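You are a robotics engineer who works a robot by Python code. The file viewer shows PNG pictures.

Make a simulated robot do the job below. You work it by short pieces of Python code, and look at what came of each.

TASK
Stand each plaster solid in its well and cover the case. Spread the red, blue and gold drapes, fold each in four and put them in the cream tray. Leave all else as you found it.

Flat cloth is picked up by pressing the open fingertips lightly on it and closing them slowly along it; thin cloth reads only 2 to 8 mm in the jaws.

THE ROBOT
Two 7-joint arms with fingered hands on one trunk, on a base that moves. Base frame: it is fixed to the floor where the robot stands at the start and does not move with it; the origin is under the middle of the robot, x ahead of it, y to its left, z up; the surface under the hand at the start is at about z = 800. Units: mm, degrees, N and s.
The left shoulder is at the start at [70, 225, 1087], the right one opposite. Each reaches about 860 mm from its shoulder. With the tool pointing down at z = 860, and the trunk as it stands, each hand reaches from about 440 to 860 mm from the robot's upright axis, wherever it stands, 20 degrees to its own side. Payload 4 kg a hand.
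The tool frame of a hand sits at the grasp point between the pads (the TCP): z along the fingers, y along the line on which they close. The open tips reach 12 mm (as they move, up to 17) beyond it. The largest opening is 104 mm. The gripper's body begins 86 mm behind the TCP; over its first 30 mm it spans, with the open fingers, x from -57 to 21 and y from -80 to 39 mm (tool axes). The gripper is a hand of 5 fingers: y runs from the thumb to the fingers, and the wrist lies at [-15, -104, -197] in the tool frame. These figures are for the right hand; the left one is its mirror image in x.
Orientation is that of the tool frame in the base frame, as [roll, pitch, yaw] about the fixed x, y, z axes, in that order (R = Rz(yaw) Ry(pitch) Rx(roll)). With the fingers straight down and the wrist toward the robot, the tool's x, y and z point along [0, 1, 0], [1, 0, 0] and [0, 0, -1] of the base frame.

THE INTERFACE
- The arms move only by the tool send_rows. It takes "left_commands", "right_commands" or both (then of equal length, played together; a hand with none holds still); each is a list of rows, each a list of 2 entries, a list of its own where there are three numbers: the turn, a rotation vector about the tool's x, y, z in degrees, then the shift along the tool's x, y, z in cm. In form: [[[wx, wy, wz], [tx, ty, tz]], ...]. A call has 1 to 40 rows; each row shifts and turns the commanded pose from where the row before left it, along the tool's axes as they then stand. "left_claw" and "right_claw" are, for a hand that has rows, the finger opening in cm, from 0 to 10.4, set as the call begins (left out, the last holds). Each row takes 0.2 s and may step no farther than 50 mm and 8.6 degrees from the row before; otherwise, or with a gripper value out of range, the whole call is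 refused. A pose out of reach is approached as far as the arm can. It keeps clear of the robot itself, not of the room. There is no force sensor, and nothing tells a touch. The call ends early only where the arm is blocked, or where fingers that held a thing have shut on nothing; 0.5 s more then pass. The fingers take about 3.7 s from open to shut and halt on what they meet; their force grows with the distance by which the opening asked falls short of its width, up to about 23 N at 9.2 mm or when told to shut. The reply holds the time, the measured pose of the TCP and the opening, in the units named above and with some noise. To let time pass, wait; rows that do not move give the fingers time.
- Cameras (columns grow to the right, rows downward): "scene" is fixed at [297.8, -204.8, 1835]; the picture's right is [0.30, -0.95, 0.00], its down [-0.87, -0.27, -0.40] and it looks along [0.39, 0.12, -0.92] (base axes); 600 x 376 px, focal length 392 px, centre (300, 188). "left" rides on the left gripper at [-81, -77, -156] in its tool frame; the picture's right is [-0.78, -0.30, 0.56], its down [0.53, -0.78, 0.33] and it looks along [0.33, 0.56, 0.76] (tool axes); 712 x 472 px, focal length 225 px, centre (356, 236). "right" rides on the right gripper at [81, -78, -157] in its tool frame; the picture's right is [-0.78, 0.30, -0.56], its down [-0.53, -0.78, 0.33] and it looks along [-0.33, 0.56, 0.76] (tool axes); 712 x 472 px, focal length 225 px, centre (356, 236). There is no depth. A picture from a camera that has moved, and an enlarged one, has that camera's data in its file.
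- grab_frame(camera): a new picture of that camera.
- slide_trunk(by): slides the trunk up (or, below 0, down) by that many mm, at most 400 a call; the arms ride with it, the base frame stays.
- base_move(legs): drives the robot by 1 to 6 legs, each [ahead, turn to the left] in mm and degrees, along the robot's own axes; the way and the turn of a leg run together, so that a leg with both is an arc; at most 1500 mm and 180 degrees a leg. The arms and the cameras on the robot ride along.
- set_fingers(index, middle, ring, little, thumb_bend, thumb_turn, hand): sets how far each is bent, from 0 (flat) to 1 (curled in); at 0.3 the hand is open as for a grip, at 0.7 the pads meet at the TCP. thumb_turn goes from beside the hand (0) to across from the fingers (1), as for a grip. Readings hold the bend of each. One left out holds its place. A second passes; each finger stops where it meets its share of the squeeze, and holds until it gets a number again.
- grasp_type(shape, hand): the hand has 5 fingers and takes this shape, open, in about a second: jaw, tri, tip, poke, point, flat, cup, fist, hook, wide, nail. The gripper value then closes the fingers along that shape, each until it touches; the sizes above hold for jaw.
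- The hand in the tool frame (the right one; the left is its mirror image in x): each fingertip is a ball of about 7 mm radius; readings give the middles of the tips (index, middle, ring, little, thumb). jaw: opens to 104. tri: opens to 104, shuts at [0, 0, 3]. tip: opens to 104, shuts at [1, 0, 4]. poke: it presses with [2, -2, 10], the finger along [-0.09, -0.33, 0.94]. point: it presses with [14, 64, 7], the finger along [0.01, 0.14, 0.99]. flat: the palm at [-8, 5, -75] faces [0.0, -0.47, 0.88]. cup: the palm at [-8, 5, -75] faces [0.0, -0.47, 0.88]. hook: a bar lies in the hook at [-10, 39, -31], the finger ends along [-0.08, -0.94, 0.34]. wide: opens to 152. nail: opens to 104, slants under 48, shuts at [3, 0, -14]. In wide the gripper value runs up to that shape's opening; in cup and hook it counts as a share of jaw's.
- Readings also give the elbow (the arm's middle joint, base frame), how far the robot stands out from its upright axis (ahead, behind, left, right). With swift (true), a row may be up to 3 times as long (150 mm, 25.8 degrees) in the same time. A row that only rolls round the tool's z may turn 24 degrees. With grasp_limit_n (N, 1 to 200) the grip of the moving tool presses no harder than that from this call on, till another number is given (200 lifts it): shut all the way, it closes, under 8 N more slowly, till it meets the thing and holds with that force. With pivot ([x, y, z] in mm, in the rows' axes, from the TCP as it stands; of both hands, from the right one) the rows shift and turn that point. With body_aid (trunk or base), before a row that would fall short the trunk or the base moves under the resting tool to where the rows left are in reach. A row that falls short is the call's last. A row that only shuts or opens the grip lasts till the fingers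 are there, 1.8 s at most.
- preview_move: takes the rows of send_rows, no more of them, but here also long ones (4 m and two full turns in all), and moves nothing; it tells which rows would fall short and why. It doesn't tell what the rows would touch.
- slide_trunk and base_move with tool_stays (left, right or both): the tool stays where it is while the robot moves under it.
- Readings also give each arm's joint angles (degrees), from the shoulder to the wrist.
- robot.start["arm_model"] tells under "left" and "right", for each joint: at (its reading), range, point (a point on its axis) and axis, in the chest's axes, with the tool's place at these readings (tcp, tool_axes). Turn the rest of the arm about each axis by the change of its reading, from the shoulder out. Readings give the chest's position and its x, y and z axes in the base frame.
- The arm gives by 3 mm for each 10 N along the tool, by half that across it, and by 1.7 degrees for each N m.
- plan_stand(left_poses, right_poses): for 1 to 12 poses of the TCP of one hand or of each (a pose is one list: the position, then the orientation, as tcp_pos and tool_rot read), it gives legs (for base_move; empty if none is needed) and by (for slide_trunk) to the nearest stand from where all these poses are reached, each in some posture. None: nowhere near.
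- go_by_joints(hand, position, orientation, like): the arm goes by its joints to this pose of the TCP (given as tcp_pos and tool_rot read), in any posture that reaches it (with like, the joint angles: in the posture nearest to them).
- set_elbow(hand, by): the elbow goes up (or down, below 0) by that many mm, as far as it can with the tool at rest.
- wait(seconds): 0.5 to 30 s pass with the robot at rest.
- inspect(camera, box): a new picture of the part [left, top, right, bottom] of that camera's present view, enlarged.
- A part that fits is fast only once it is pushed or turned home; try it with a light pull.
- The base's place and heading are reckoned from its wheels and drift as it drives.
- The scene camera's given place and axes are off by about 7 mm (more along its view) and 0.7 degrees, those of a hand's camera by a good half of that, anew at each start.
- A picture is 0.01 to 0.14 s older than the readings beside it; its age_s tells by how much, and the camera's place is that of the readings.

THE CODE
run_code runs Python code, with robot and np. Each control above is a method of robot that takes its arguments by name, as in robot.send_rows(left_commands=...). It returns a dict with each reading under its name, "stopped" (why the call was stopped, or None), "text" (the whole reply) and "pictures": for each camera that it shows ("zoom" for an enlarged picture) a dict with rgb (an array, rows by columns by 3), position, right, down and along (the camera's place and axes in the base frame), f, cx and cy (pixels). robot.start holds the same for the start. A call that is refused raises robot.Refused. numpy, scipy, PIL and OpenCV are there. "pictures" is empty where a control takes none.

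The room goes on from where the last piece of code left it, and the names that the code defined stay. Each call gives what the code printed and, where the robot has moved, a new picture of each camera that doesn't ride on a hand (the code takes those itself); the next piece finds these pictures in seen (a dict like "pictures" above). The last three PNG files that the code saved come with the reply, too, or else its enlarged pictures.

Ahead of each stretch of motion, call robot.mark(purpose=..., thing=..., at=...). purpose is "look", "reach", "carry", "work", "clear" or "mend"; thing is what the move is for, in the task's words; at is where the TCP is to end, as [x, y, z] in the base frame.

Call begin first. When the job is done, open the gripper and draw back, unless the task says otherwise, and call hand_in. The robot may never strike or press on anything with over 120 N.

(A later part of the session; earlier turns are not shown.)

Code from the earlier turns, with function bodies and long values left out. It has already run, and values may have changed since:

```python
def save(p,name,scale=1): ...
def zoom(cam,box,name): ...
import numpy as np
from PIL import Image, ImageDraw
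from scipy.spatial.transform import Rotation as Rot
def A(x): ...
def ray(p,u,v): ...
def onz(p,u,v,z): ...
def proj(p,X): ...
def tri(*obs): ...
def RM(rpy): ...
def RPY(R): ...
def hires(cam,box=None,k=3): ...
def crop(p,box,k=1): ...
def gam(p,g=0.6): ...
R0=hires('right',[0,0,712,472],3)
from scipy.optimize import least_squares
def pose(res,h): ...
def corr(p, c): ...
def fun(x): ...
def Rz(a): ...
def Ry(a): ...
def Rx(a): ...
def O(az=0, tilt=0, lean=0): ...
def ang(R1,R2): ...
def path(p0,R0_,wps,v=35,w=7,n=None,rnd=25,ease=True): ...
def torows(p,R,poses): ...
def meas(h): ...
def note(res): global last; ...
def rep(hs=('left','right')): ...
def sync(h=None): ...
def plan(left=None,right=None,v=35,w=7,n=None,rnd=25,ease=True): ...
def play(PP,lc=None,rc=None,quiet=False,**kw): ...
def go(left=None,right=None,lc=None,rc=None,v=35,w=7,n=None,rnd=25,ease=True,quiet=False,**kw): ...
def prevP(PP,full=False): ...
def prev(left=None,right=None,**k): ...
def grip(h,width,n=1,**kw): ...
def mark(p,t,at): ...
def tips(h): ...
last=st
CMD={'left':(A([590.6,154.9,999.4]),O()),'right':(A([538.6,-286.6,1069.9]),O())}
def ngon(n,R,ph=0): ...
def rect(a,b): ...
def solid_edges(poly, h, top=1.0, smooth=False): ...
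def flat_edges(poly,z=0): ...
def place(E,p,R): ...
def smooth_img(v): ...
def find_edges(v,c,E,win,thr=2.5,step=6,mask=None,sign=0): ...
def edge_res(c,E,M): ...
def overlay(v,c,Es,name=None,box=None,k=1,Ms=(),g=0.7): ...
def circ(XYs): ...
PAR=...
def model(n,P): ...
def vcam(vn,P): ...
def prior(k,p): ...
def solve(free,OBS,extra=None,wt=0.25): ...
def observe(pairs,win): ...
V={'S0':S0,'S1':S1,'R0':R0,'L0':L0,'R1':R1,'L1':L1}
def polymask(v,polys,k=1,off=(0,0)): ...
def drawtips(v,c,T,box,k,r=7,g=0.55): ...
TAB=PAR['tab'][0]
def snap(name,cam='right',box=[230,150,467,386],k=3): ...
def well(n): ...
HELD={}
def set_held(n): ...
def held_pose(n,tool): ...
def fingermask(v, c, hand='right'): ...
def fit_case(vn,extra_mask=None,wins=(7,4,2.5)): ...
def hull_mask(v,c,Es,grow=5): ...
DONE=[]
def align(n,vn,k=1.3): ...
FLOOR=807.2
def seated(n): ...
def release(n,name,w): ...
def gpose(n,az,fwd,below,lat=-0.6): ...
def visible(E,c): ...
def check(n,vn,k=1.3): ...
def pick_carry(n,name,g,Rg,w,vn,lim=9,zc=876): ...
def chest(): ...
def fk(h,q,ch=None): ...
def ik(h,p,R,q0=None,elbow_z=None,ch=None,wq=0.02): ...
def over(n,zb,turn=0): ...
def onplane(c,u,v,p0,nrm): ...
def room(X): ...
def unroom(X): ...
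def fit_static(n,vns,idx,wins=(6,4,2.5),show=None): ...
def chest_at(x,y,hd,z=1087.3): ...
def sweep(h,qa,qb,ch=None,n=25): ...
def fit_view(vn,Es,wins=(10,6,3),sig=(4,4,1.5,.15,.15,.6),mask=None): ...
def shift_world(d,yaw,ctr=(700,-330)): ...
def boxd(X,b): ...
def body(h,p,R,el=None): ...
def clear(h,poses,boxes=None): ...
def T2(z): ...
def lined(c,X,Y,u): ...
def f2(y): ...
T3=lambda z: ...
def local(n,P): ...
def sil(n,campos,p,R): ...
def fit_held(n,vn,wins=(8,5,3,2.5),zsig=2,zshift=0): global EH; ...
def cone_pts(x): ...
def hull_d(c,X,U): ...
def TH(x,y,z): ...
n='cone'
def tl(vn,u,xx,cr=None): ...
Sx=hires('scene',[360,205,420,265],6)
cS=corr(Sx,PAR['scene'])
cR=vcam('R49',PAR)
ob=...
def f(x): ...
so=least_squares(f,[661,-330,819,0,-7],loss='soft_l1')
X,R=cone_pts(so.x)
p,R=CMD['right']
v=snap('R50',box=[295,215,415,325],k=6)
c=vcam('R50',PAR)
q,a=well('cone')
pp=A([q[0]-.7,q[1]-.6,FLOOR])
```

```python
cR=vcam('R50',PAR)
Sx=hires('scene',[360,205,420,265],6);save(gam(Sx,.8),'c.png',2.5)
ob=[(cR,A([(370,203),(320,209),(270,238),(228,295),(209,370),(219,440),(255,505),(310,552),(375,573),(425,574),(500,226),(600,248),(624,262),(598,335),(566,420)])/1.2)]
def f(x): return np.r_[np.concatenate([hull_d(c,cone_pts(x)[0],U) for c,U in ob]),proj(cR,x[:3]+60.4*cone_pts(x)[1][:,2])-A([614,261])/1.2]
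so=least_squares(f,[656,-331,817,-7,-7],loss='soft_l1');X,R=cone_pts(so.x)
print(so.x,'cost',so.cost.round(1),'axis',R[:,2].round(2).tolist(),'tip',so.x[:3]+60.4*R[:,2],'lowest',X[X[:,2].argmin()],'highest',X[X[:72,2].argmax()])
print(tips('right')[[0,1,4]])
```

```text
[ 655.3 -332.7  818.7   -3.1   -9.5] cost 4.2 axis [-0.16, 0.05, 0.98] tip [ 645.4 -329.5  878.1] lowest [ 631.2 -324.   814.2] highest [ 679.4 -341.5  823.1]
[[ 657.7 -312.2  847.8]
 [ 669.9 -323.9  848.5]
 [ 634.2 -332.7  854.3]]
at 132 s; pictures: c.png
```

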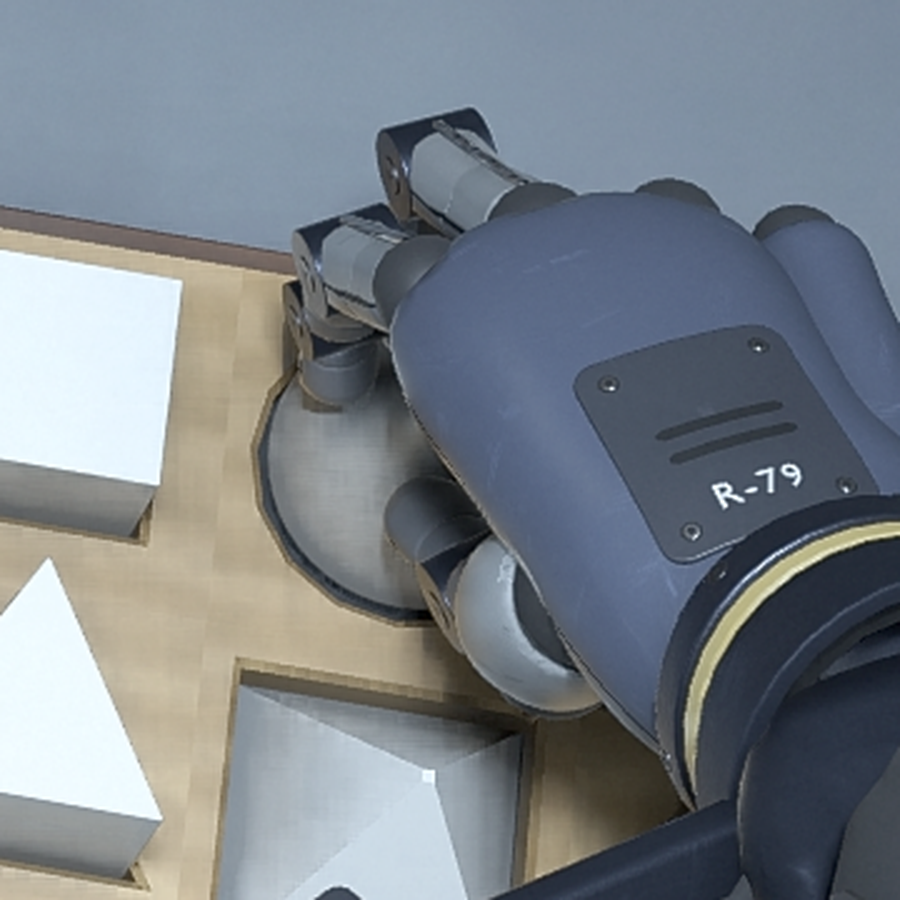

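```python
p,R=CMD['right'];pm=meas('right')[0];mark('carry','plaster cone',pm+[-1,0,0])
go(right=[(pm+[-1.2,0,-1],R)],n=3)
note(robot.set_fingers(index=0.42,middle=0.42,thumb_bend=0.6,hand='right'));rep(['right'])
v=snap('R51',box=[295,215,415,325],k=6);c=vcam('R51',PAR)
overlay(v,c,[place(np.concatenate([local(n,PAR),sil(n,c['position'],pp,np.eye(3))]),pp,np.eye(3))],'a.png',box=[0,0,720,660],k=1.2);
```

```text
t 133.4 stopped: None
  right [ 628.6 -335.4  849.8] err [-0.6  1.4  0.9] 0.1 w 16.0 elb [271.0, -555.0, 1082.0] q [62, 89, -70, 121, 84, -44, 1]
t 134.7 stopped: None
  right [ 629.3 -336.1  849. ] err [0.1 0.7 0.1] 0.1 w 49.6 elb [272.0, -555.0, 1082.0] q [62, 89, -70, 121, 84, -44, 1]
at 135 s; pictures: scene, a.png
```

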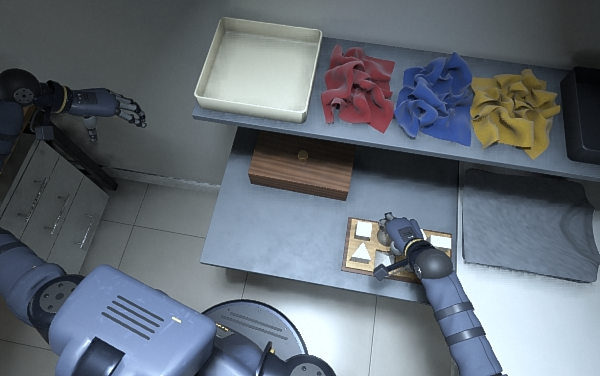

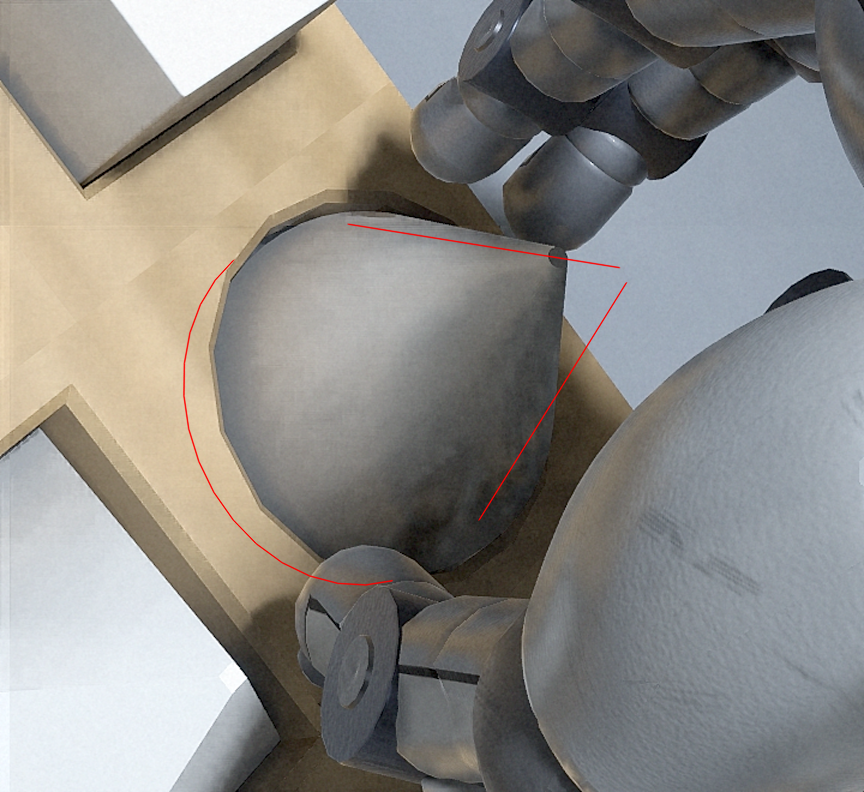

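```python
cR=vcam('R51',PAR)
ob=[(cR,A([(290,226),(330,213),(370,212),(410,219),(480,232),(550,246),(568,258),(562,330),(553,430),(540,475),(505,530),(470,558),(445,570)])/1.2)]
def f(x): return np.r_[np.concatenate([hull_d(c,cone_pts(x)[0],U) for c,U in ob]),proj(cR,x[:3]+60.4*cone_pts(x)[1][:,2])-A([558,257])/1.2,(cone_pts(x)[0][:,2].min()-FLOOR)*2]
so=least_squares(f,[656,-331,813,-9,-9],loss='soft_l1');X,R=cone_pts(so.x)
print(so.x,'cost',so.cost.round(1),'axis',R[:,2].round(2).tolist(),'tip',so.x[:3]+60.4*R[:,2],'lowest',X[X[:,2].argmin()],'highest',X[X[:72,2].argmax()])
print(tips('right')[[0,1,4]]);print(fit_case('R51',wins=(8,4,3))[0])
```

```text
[ 653.6 -332.5  814.4   -6.9  -11.8] cost 5.1 axis [-0.2, 0.12, 0.97] tip [ 641.3 -325.3  873.1] lowest [ 631.7 -319.9  808.3] highest [ 675.5 -345.1  820.6]
[[ 663.5 -308.3  846.7]
 [ 672.8 -322.1  847.2]
 [ 613.9 -349.3  845.9]]
case shift [-0.63, -0.51, -0.14, 0.35] n 33 res 0.07
[-0.6 -0.5 -0.1  0.4]
at 135 s; pictures: none, as the robot has not moved
```

```python
def cone_d(x,Pt):
    R=cone_pts(x)[1];L=(np.atleast_2d(Pt)-x[:3])@R;r=np.hypot(L[:,0],L[:,1]);return (r-(26-0.436*(L[:,2]-3)))*np.cos(np.radians(23.6))-7
FT=A(last['right_fingertips'])[[0,1,4]];mid=FT[:2].mean(0);print(FT)
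def FP(az,r,z,c=(650,-330.5)):
    R=O(az);return (A([c[0],c[1],z])+Rz(az)@A([r,0,0])-R@mid,R)
W=[FP(20,26,847),FP(-5,26,847),FP(-27,26,846),FP(-27,23.5,840),FP(-27,22.3,836.5)]
for p,R in W: print(p,cone_d(so.x,p+FT@R.T),cone_d(A([653.7,-331.8,FLOOR,0,0]),p+FT@R.T))
```

```text
[[  5.5  43.6   3.9]
 [-11.1  44.2   3.5]
 [ -3.  -20.2   2.4]]
[ 632.2 -334.   850.7] [ 6.   6.5 16.2] [ 6.8  5.9 22.1]
[ 632.4 -326.2  850.7] [ 5.9  6.5 15.7] [ 5.6  5.6 22.8]
[ 635.3 -319.9  849.7] [ 5.2  5.9 15.2] [ 4.6  5.6 22.5]
[ 633.1 -318.7  843.7] [-0.2  0.4 16.6] [ 0.1  1.1 22.4]
[ 632.  -318.2  840.2] [-3.2 -2.6 17.2] [-2.3 -1.3 22.1]
at 135 s; pictures: none, as the robot has not moved
```

```python
W[-1]=FP(-27,22.6,837.5);mark('mend','plaster cone',W[-1][0])
PP={'right':plan(right=W[:3],v=10,w=7.5,rnd=5)['right']};PP['right']+=path(*W[2],W[3:],v=3,rnd=1,ease=False)
if prevP(PP):
    play(PP)
    v=snap('R52',box=[285,195,425,335],k=6);c=vcam('R52',PAR)
    overlay(v,c,[place(np.concatenate([local(n,PAR),sil(n,c['position'],pp,np.eye(3))]),pp,np.eye(3))],'a.png',box=[0,0,840,840],k=1.0);
```

```text
preview 14 rows: every row is in reach
t 137.9 stopped: None
  right [ 632.4 -317.8  841.7] err [0.1 0.5 0.5] 0.1 w 48.8 elb [351.0, -536.0, 1047.0] q [66, 73, -74, 132, 43, -86, 86]
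at 138 s; pictures: scene, a.png
```

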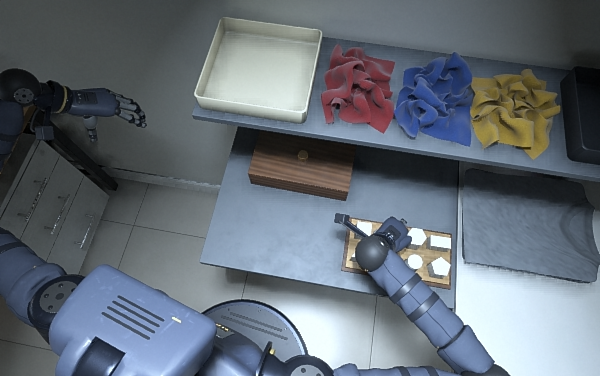

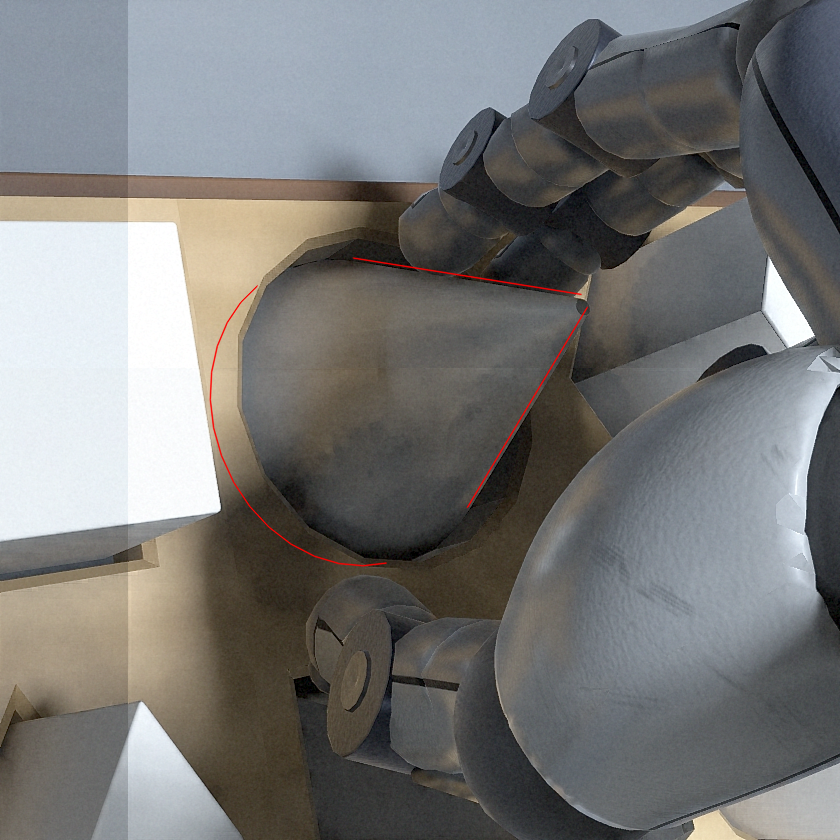

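```python
DONE.append('cone')
Lx=hires('left',[380,20,470,120],6);Lx['tool']=meas('left');V['Lx']=Lx;PAR['d_Lx']=np.zeros(6)
def disc(r,z0,z1): 
    E=solid_edges(ngon(24,r),z1-z0,smooth=True);E[:,:2,2]+=z0;return E
c=vcam('Lx',PAR);k=A([*PAR['cov'][:2],TAB])
ims=[overlay(Lx,c,[model('cov',PAR),place(disc(13,86,98.5),k,np.eye(3)),place(disc(7.5,70,86),k,np.eye(3))],box=[0,220,220,440],k=3,g=.5)]
c=vcam('R0',PAR);k=A([780,-55.5,TAB])
ims.append(overlay(R0,c,[place(disc(13,86,98.5),k,np.eye(3)),place(disc(7.5,70,86),k,np.eye(3))],box=[635,265,745,375],k=6,g=.5))
Image.fromarray(np.hstack(ims)).save('a.png')
c=vcam('L0',PAR);nU=Rz(6.19)@A([1,0,0]);f0=A([780,-55.5,0])-nU*72.3
print([ (onplane(c,900+u,v,f0,nU)-A([780,-55.5,TAB]))@Rz(6.19) for u,v in [(390,619),(400,617),(437,665),(428,671)]])
```

```text
[array([-72.3, 137.9,  69.9]), array([-72.3, 133.5,  65.6]), array([-72.3, 131.6,   0.2]), array([-72.3, 137.3,   0.9])]
at 138 s; pictures: a.png
```

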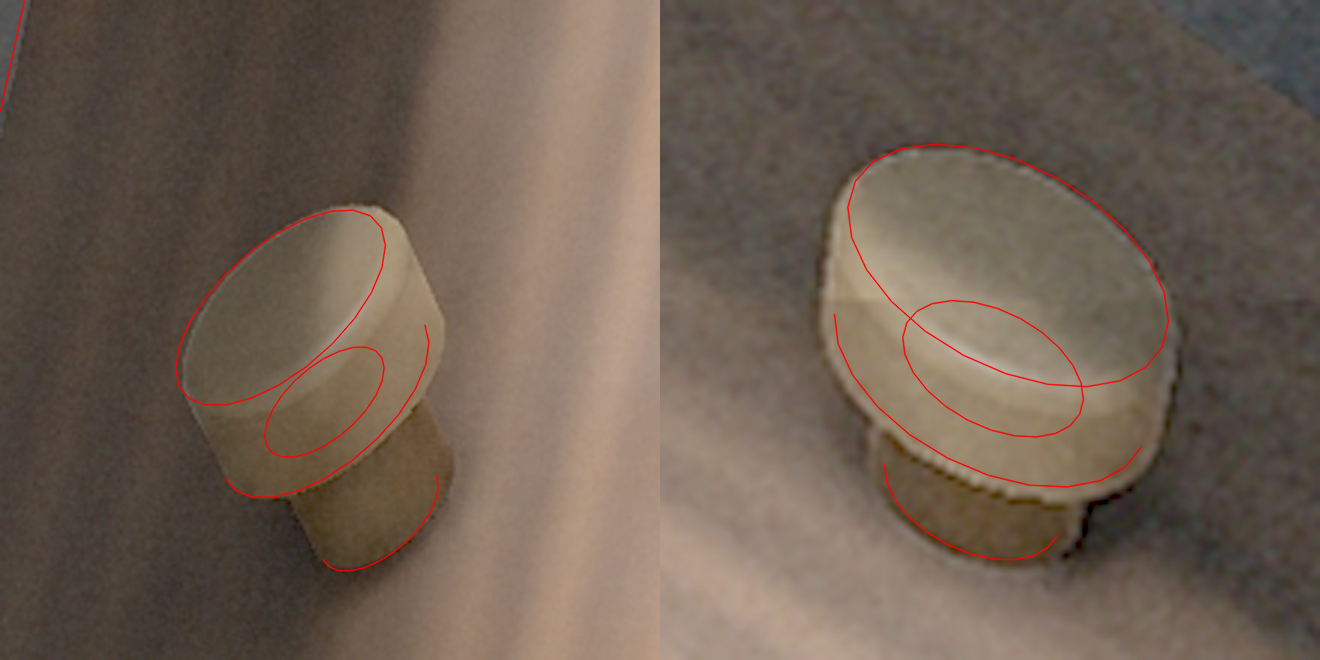

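```python
p,R=CMD['right'];k=A([*PAR['cov'][:2],TAB]);az=PAR['cov'][2]
g=k+[0,0,80+4]+Rz(az)@A([-1,0,0]);Rg=O(az,6)
mark('clear','plaster cone',p+[3,-1,50])
go(right=[(p+[3,-1.5,12],R),(p+[6,3,52],O(-22,2))],v=16,rnd=8,quiet=True)
mark('reach','cover',g)
W=[(g+unroom([-75,-60,34]),O(az,16)),(g+[0,0,27],O(az,14)),(g+[0,0,14],O(az,8))]
PP=plan(right=W,v=34,rnd=20)
if prevP(PP) and clear('right',PP['right']+[(g,Rg)])>3:
    play(PP,rc=48);print(last['right_fingertips'],last['right_shape'])
    v=snap('R53',box=[0,0,474,472],k=3);c=vcam('R53',PAR)
    overlay(v,c,[model('cov',PAR),place(disc(14,86,98),k,np.eye(3)),place(disc(8.5,70,86),k,np.eye(3))],'a.png',box=[300,200,1422,1416],k=.8)
    Sx=hires('scene',[340,205,460,300],6);save(gam(Sx,.9),'c.png')
```

```text
preview 12 rows: every row is in reach
clearance right {'shelf': (19, 11)}
t 142.3 stopped: None
  right [780.8 -54.3 897.2] err [ 0.1  0.7 -0. ] 0.2 w 47.9 elb [537.0, -368.0, 1024.0] q [77, 29, -75, 103, 40, -81, 65]
[[9.3, 30.5, 4.1], [-9.4, 31.8, 2.9], [-25.8, -6.8, -55.1], [-36.3, -7.7, -61.4], [0.0, -32.0, 2.6]] tri
at 142 s; pictures: scene, a.png, c.png
```

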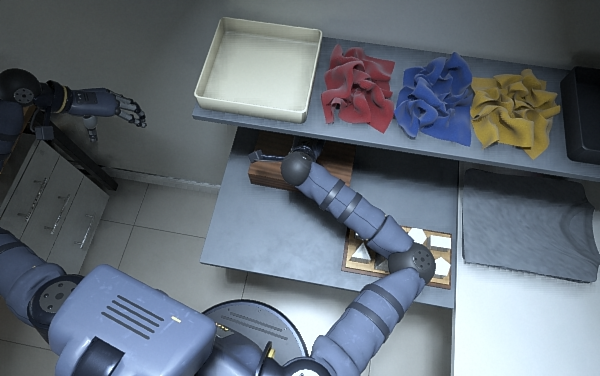

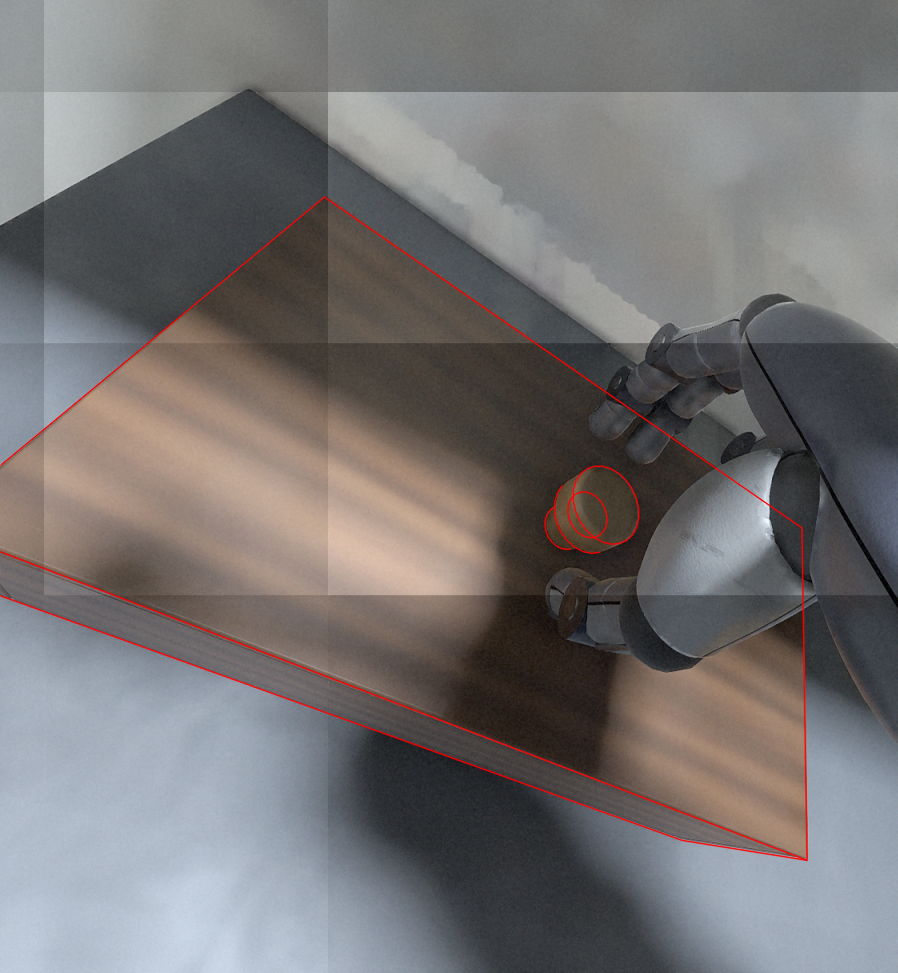

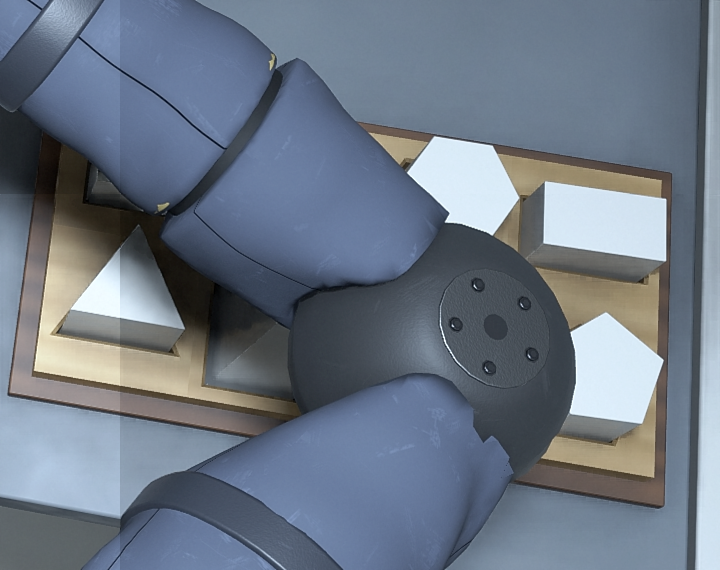

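```python
g=k+[0,0,85.3]+Rz(az)@A([-.5,-.5,0]);Rg=O(az,5)
go(right=[(g,Rg)],v=8,quiet=True)
grip('right',0,grasp_limit_n=15);grip('right',0,n=2)
set_held('cov');v=snap('R54',box=[0,0,474,472],k=3);p,R,M=fit_held('cov','R54',wins=(10,6,3));print(p,RPY(R))
p,R=CMD['right'];cs=PAR['case'];mark('carry','cover',[cs[0],cs[1],FLOOR+85])
W=[(p+unroom([-2,0,10]),R),(p+unroom([-55,0,26]),R),(p+unroom([-110,-10,72]),R)]
PP=plan(right=W,v=22,rnd=15)
if prevP(PP) and clear('right',PP['right'])>3:
    play(PP);v=snap('R55',box=[0,0,474,472],k=3);p,R,M=fit_held('cov','R55',wins=(25,12,6,3));print(p,RPY(R));overlay(v,vcam('R55',PAR),[EH],'a.png',box=[0,200,1422,1416],k=.7,Ms=[M])
```

```text
t 145.3 stopped: None
  right [781.2 -54.6 884.5] err [-0.   0.9 -0. ] 0.2 w 17.6 elb [539.0, -363.0, 1021.0] q [76, 28, -75, 100, 42, -81, 63]
  tips [[9.9, 14.1, 4.4], [-7.9, 14.2, 3.7], [-25.1, -7.5, -59.7], [-35.8, -7.3, -65.6], [0.4, -15.3, 2.0]]
t 146.0 stopped: None
  right [781.3 -54.4 885. ] err [0.1 1.1 0.5] 0.3 w 17.2 elb [539.0, -363.0, 1022.0] q [76, 28, -75, 100, 42, -81, 63]
  tips [[9.9, 14.1, 4.4], [-9.1, 13.8, 4.1], [-24.9, -6.0, -64.2], [-35.5, -5.8, -68.6], [-1.2, -13.9, 1.6]]
held shift [-1.8  1.3  0.2 -1.2 -1.4 -0.4] n 39 res 0.13
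[782.  -55.5 799.5] [-1.4 -1.3  5.8]
preview 9 rows: every row is in reach
clearance right {'shelf': (12, 0)}
t 148.3 stopped: None
  right [673.1 -79.3 956.8] err [-0.3  0.2  0.3] 0.2 w 16.1 elb [523.0, -403.0, 1056.0] q [82, 36, -70, 124, 51, -97, 73]
held shift [ 0.6  1.6 -0.7 -0.5 -1.9 -0.2] n 44 res 0.14
[677.7 -79.4 870.7] [-2.  -3.4  5.6]
at 148 s; pictures: scene, a.png
```

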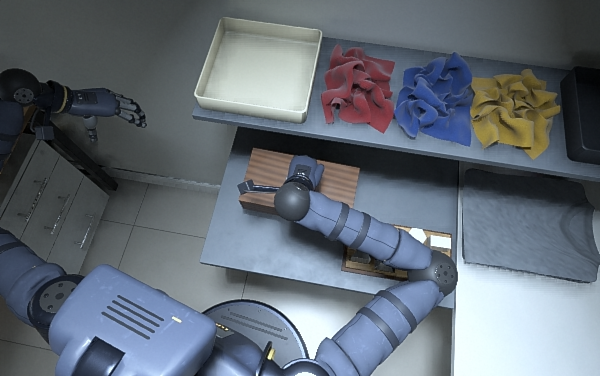

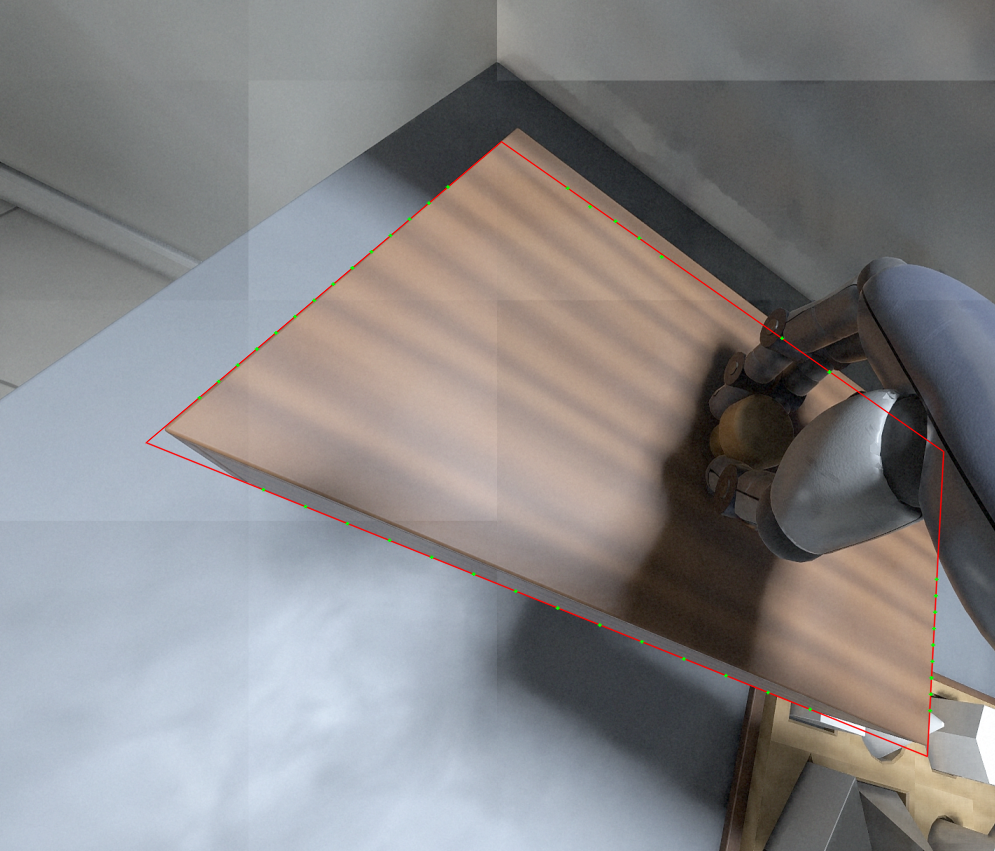

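```python
v=V['R55'];c=crop(vcam('R55',PAR),[0,200,1422,1416],.7);a_,b_,h_=PAR['cov'][3]/2,PAR['cov'][4]/2,PAR['cov'][5]
p0,R0_=held_pose('cov',v['tool'])
def f(x):
    R=Rot.from_rotvec(np.radians(x[3:6])).as_matrix()@R0_;p=p0+x[:3];Wd=lambda *q:p+R@A(q)
    return np.r_[proj(c,Wd(a_,b_,h_))-(517,128),proj(c,Wd(-a_,b_,h_))-(164,429),proj(c,Wd(-a_,-b_,h_))-(928,745),[lined(c,Wd(-a_,b_,0),Wd(-a_,-b_,0),u) for u in[(263,489),(600,625),(810,709)]],lined(c,Wd(a_,-b_,h_),Wd(-a_,-b_,h_),(936,600))]
so=least_squares(f,np.zeros(6));x=so.x;R=Rot.from_rotvec(np.radians(x[3:6])).as_matrix()@R0_;p=p0+x[:3];print(p,RPY(R),so.fun)
t=v['tool'];HELD['cov']=(t[1].T@(p-t[0]),t[1].T@R)
p,R,M=fit_held('cov','R55',wins=(3,2));print(p,RPY(R),'knob-tcp',p+R@A([0,0,85])-t[0]);overlay(v,vcam('R55',PAR),[EH],'a.png',box=[0,200,1422,1416],k=.7,Ms=[M]);
Sx=hires('scene',[230,135,380,235],4);cS=corr(Sx,PAR['scene']);cS['position']=cS['position']+[1.2,0,0];overlay(Sx,cS,[EH],'b.png',box=[0,0,600,400],k=1.5);
```

```text
[680.9 -79.6 873.9] [ 0.5 -3.1  5.7] [ 0.4  0.4 -0.3 -0.   0.4  0.3 -0.1  0.6  0.3 -0.6]
held shift [-0.1  0.   0.3  0.1 -0.1  0.1] n 59 res 0.12
[681.  -79.4 874.2] [ 0.5 -3.3  5.8] knob-tcp [ 3.2 -1.4  2.2]
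at 148 s; pictures: a.png, b.png
```

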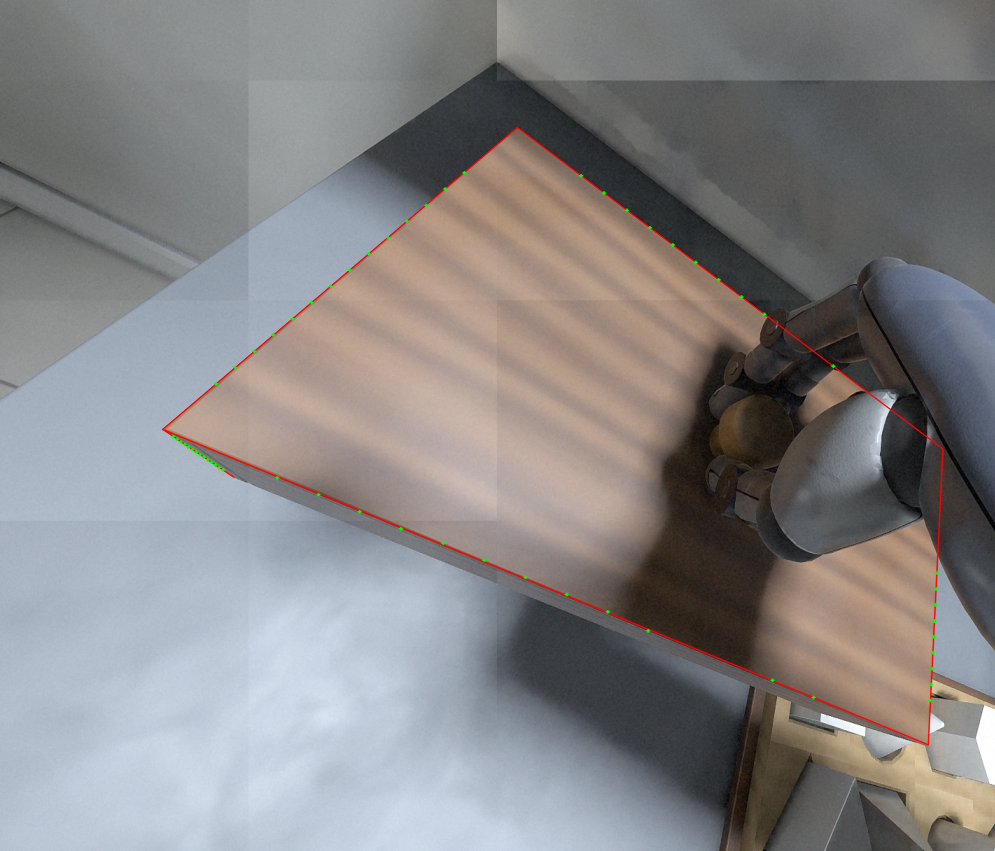

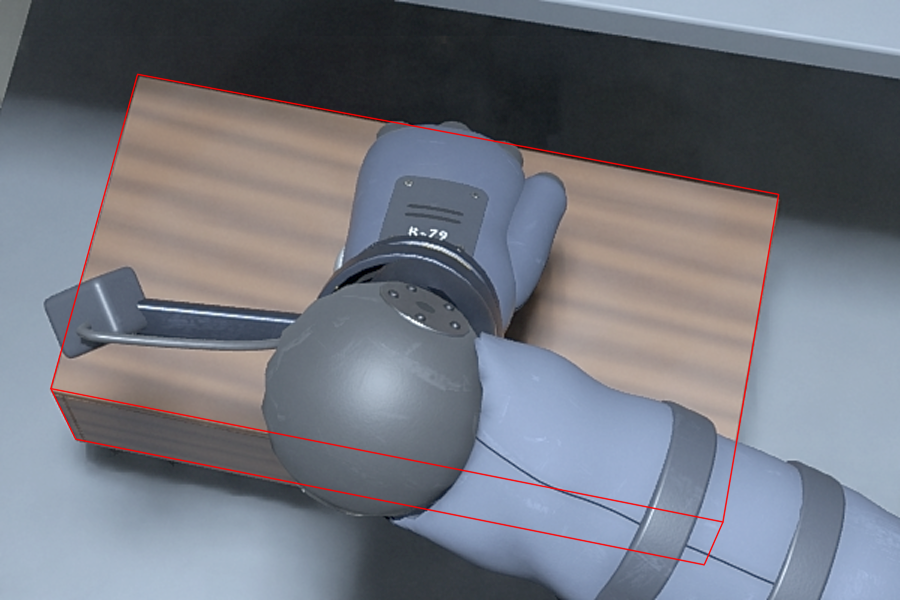

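```python
CC=A([*(PAR['case'][:2]+[-.5,-.6]),PAR['case'][2]+.15])
def covp(z):
    Rt=Rz(CC[2])@HELD['cov'][1].T;return (A([CC[0],CC[1],z])-Rt@HELD['cov'][0],Rt)
mark('carry','cover',covp(805)[0]);p,R=CMD['right']
W=[(p+[-15,-50,8],covp(0)[1]),covp(884)]
PP=plan(right=W,v=28,rnd=25);PP['right']+=path(*covp(884),[covp(830)],v=12)
if prevP(PP):
    play(PP);v=snap('R56',box=[0,0,474,472],k=3);p,R,M=fit_held('cov','R56',wins=(9,5,3,2));print(p,RPY(R))
    Eb=place(solid_edges(rect(150,282),6),A([*CC[:2],TAB]),Rz(CC[2]));Ei=place(solid_edges(rect(132,264),14),A([*CC[:2],TAB+6]),Rz(CC[2]))
    overlay(v,vcam('R56',PAR),[EH,Eb,Ei],'a.png',box=[0,200,1422,1416],k=.7,Ms=[M])
    Sx=hires('scene',[330,190,470,300],6);cS=corr(Sx,PAR['scene']);cS['position']=cS['position']+[1.2,0,0];overlay(Sx,cS,[EH,Eb,Ei],'b.png',box=[0,0,840,660],k=1.4);
```

```text
preview 20 rows: every row is in reach
t 152.8 stopped: None
  right [ 621.6 -367.6  912.6] err [-0.4 -0.1 -0.3] 0.2 w 16.4 elb [248.0, -556.0, 1099.0] q [65, 93, -62, 128, 72, -58, 32]
held shift [-1.2 -0.9  0.2  1.8 -1.3 -1.4] n 47 res 0.11
[ 625.6 -367.6  830. ] [ 1.4 -1.5  6.2]
at 153 s; pictures: scene, a.png, b.png
```

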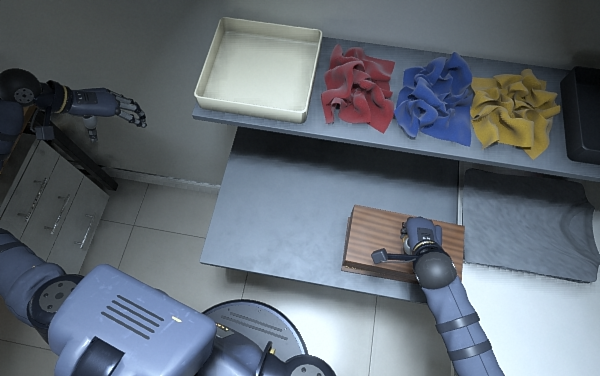

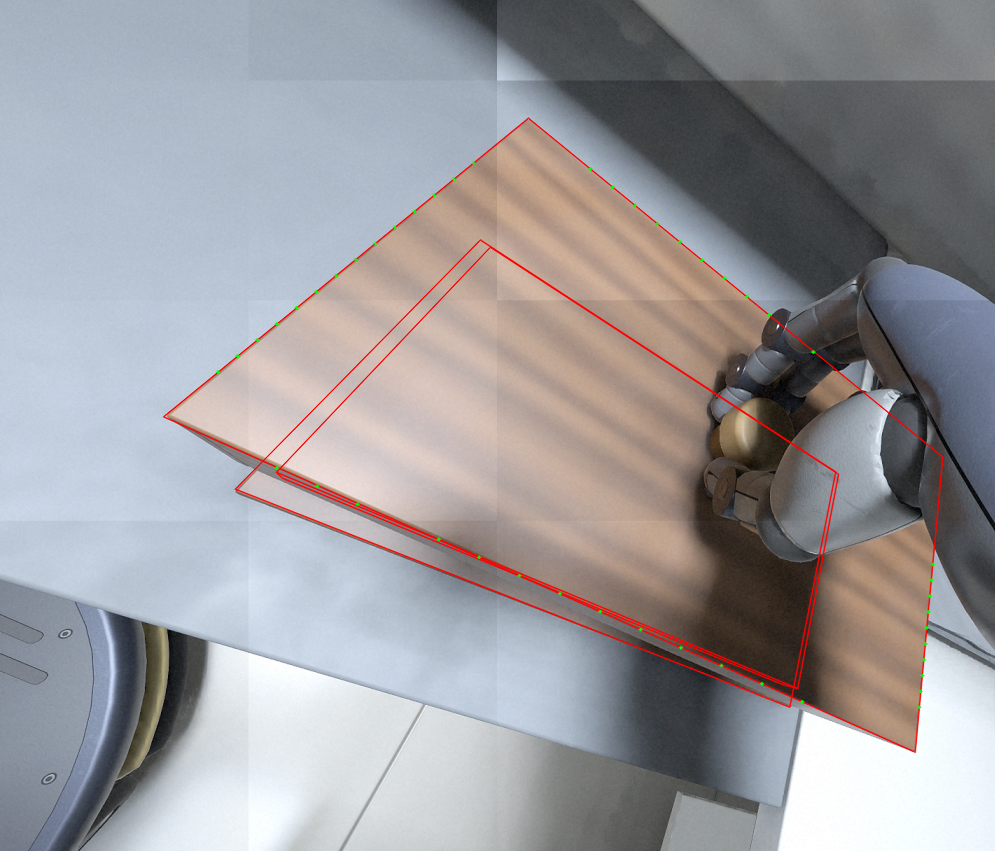

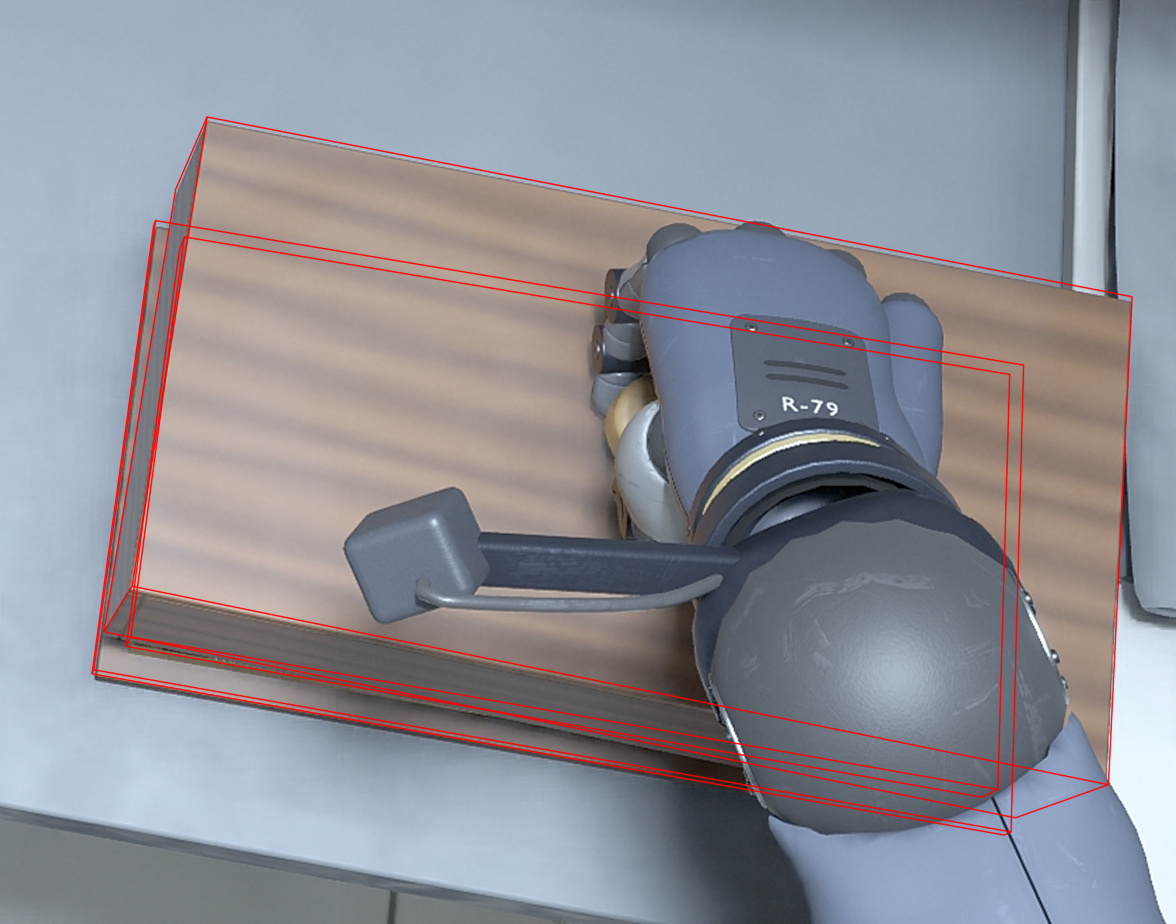

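```python
def covt(z):
    p,R=covp(z);pm,Rm=meas('right');pc,Rc=CMD['right'];return p+(pc-pm)*.7,R
print(CC)
go(right=[covt(823.5)],n=4)
v=snap('R57',box=[0,0,474,472],k=3);p,R,M=fit_held('cov','R57',wins=(9,5,3,2));print(p,RPY(R))
x=fit_view('R57',[Eb[[1,5]]],(4,3),sig=(2,.1,.3,.01,.01,.5))
Sx=hires('scene',[330,190,470,300],6);cS=corr(Sx,PAR['scene']);cS['position']=cS['position']+[2.3,0,0];overlay(Sx,cS,[EH,Eb],'b.png',box=[0,0,840,660],k=1.4);
```

```text
[ 625.3 -368.8    7.5]
t 154.0 stopped: None
  right [ 623.6 -366.1  906.1] err [ 0.2  0.5 -0.3] 0.3 w 15.2 elb [256.0, -556.0, 1095.0] q [65, 92, -63, 127, 72, -59, 31]
held shift [ 0.5  0.4 -0.8 -1.1 -0.7  0.7] n 48 res 0.14
[ 627.7 -369.4  822.8] [-1.2 -0.9  8.1]
R57 [0.12, 0.0, 0.0, -0.0, -0.0, 0.12] 14 0.38
at 154 s; pictures: scene, b.png
```

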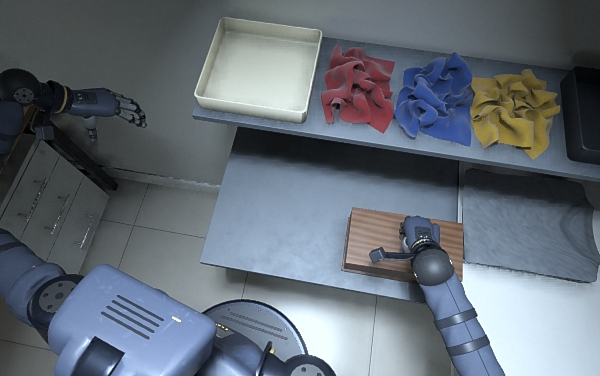

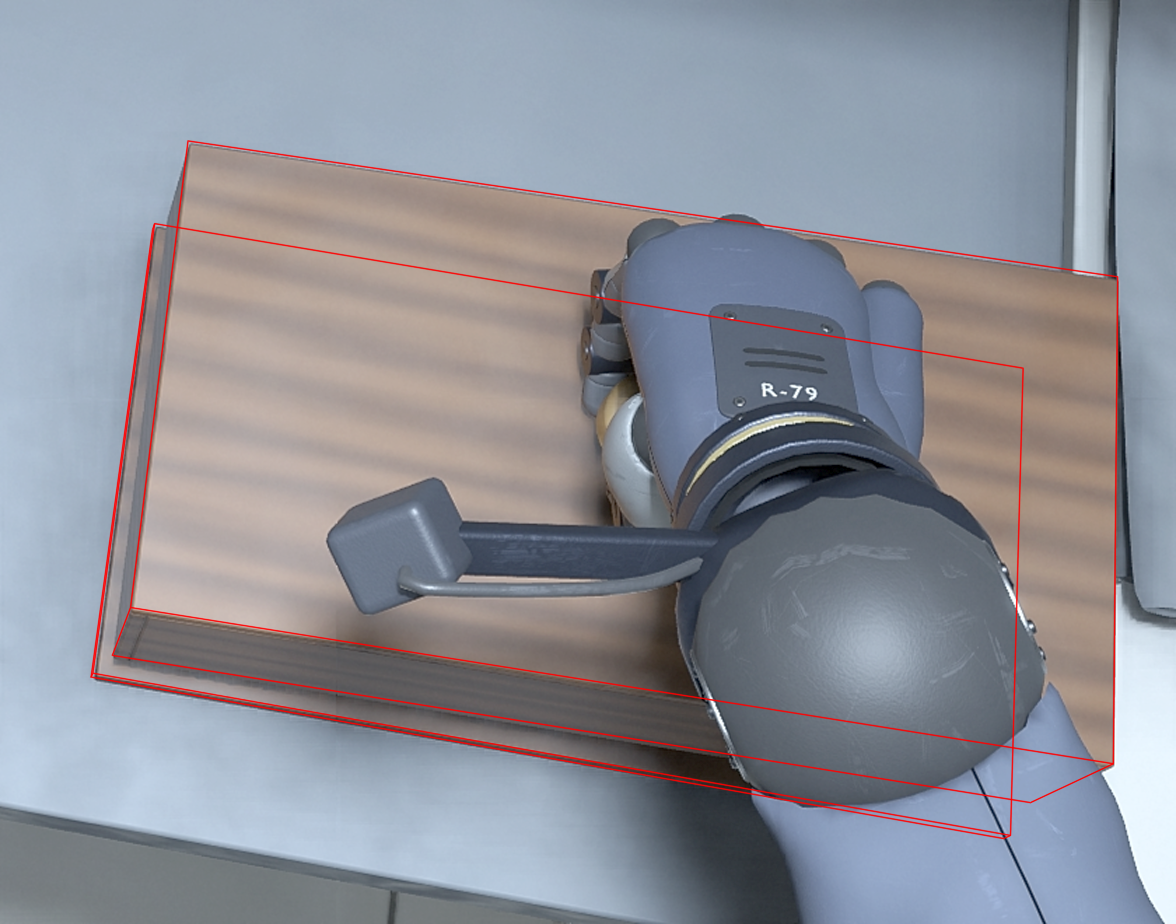

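```python
pc,Rc=CMD['right'];t=v['tool'][0]
dR=Rot.from_euler('xyz',[0.6,0.3,-0.5],degrees=True).as_matrix()
tg=lambda z:(A([CC[0]+.1,CC[1],z])+dR@(t-p)+(pc-t)*.8,dR@Rc)
go(right=[tg(823),tg(814)],n=5,rnd=0)
v=snap('R58',box=[0,0,474,472],k=3);p,R,M=fit_held('cov','R58',wins=(12,6,3,2));print(p,RPY(R));overlay(v,vcam('R58',PAR),[EH],'a.png',box=[0,200,1422,1416],k=.6,Ms=[M]);
```

```text
t 155.3 stopped: None
  right [ 622.3 -366.8  897.5] err [ 0.7 -0.1 -0. ] 0.2 w 15.2 elb [256.0, -556.0, 1095.0] q [64, 92, -63, 127, 71, -58, 32]
held shift [-0.1 -0.1  0.   0.1  0.1  0. ] n 47 res 0.15
[ 625.2 -369.6  814.2] [-0.7 -0.2  7.6]
at 155 s; pictures: scene, a.png
```

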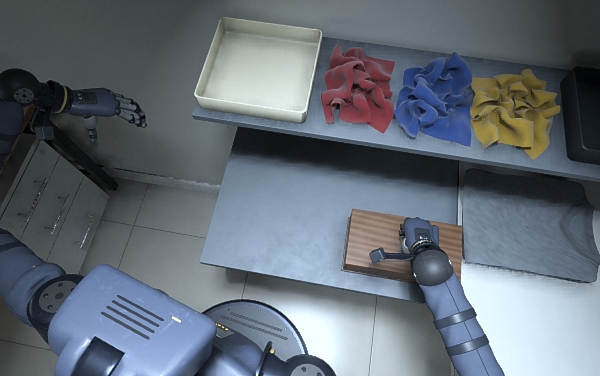

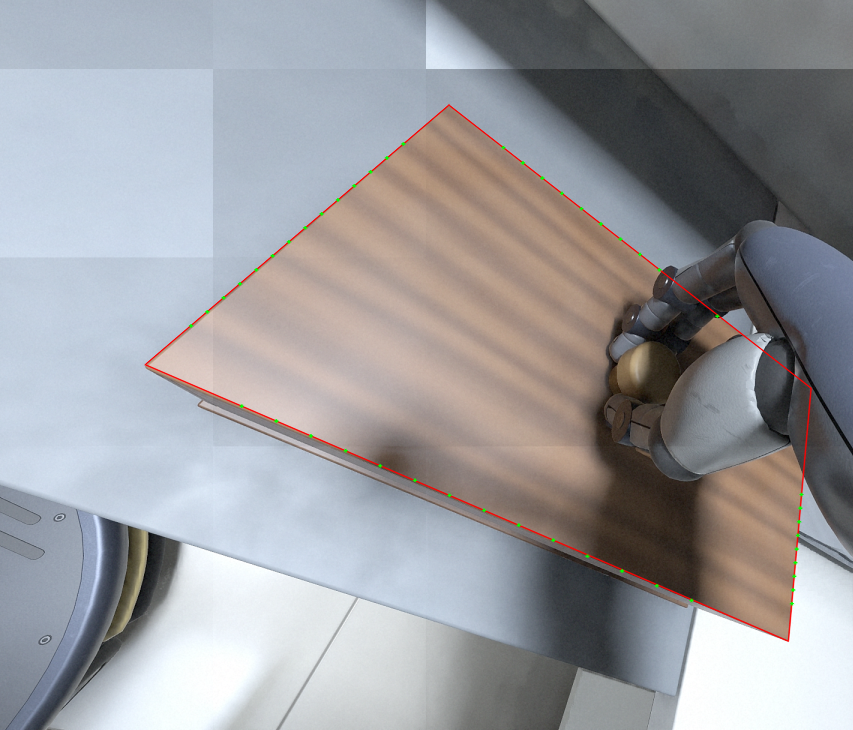

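```python
pc,Rc=CMD['right']
go(right=[(pc+[-.2,.5,-9.3],Rc)],n=3)
mark('clear','cover',pc+[0,0,40])
grip('right',50)
v=snap('R59',box=[0,0,474,472],k=3);p,R,M=fit_held('cov','R59',wins=(14,7,3,2));print(p,RPY(R))
S2=hires('scene',[300,30,580,170],6);save(gam(S2,.85),'a.png')
```

```text
t 156.3 stopped: None
  right [ 621.8 -365.4  890.9] err [0.4 0.8 2.7] 0.2 w 15.2 elb [256.0, -556.0, 1095.0] q [63, 92, -64, 127, 70, -57, 33]
t 158.4 stopped: None
  right [ 621.7 -365.7  891.1] err [0.3 0.5 2.9] 0.3 w 45.2 elb [256.0, -556.0, 1095.0] q [63, 92, -64, 127, 70, -57, 33]
  tips [[7.1, 29.0, 4.1], [-8.5, 30.7, 3.7], [-25.6, -7.0, -56.9], [-36.0, -7.7, -62.9], [0.4, -30.7, 3.2]]
held shift [ 0.2  0.1 -0.   0.4  0.5  0.1] n 49 res 0.17
[ 624.6 -367.6  807.7] [-0.1 -0.1  7.7]
at 158 s; pictures: scene, a.png
```

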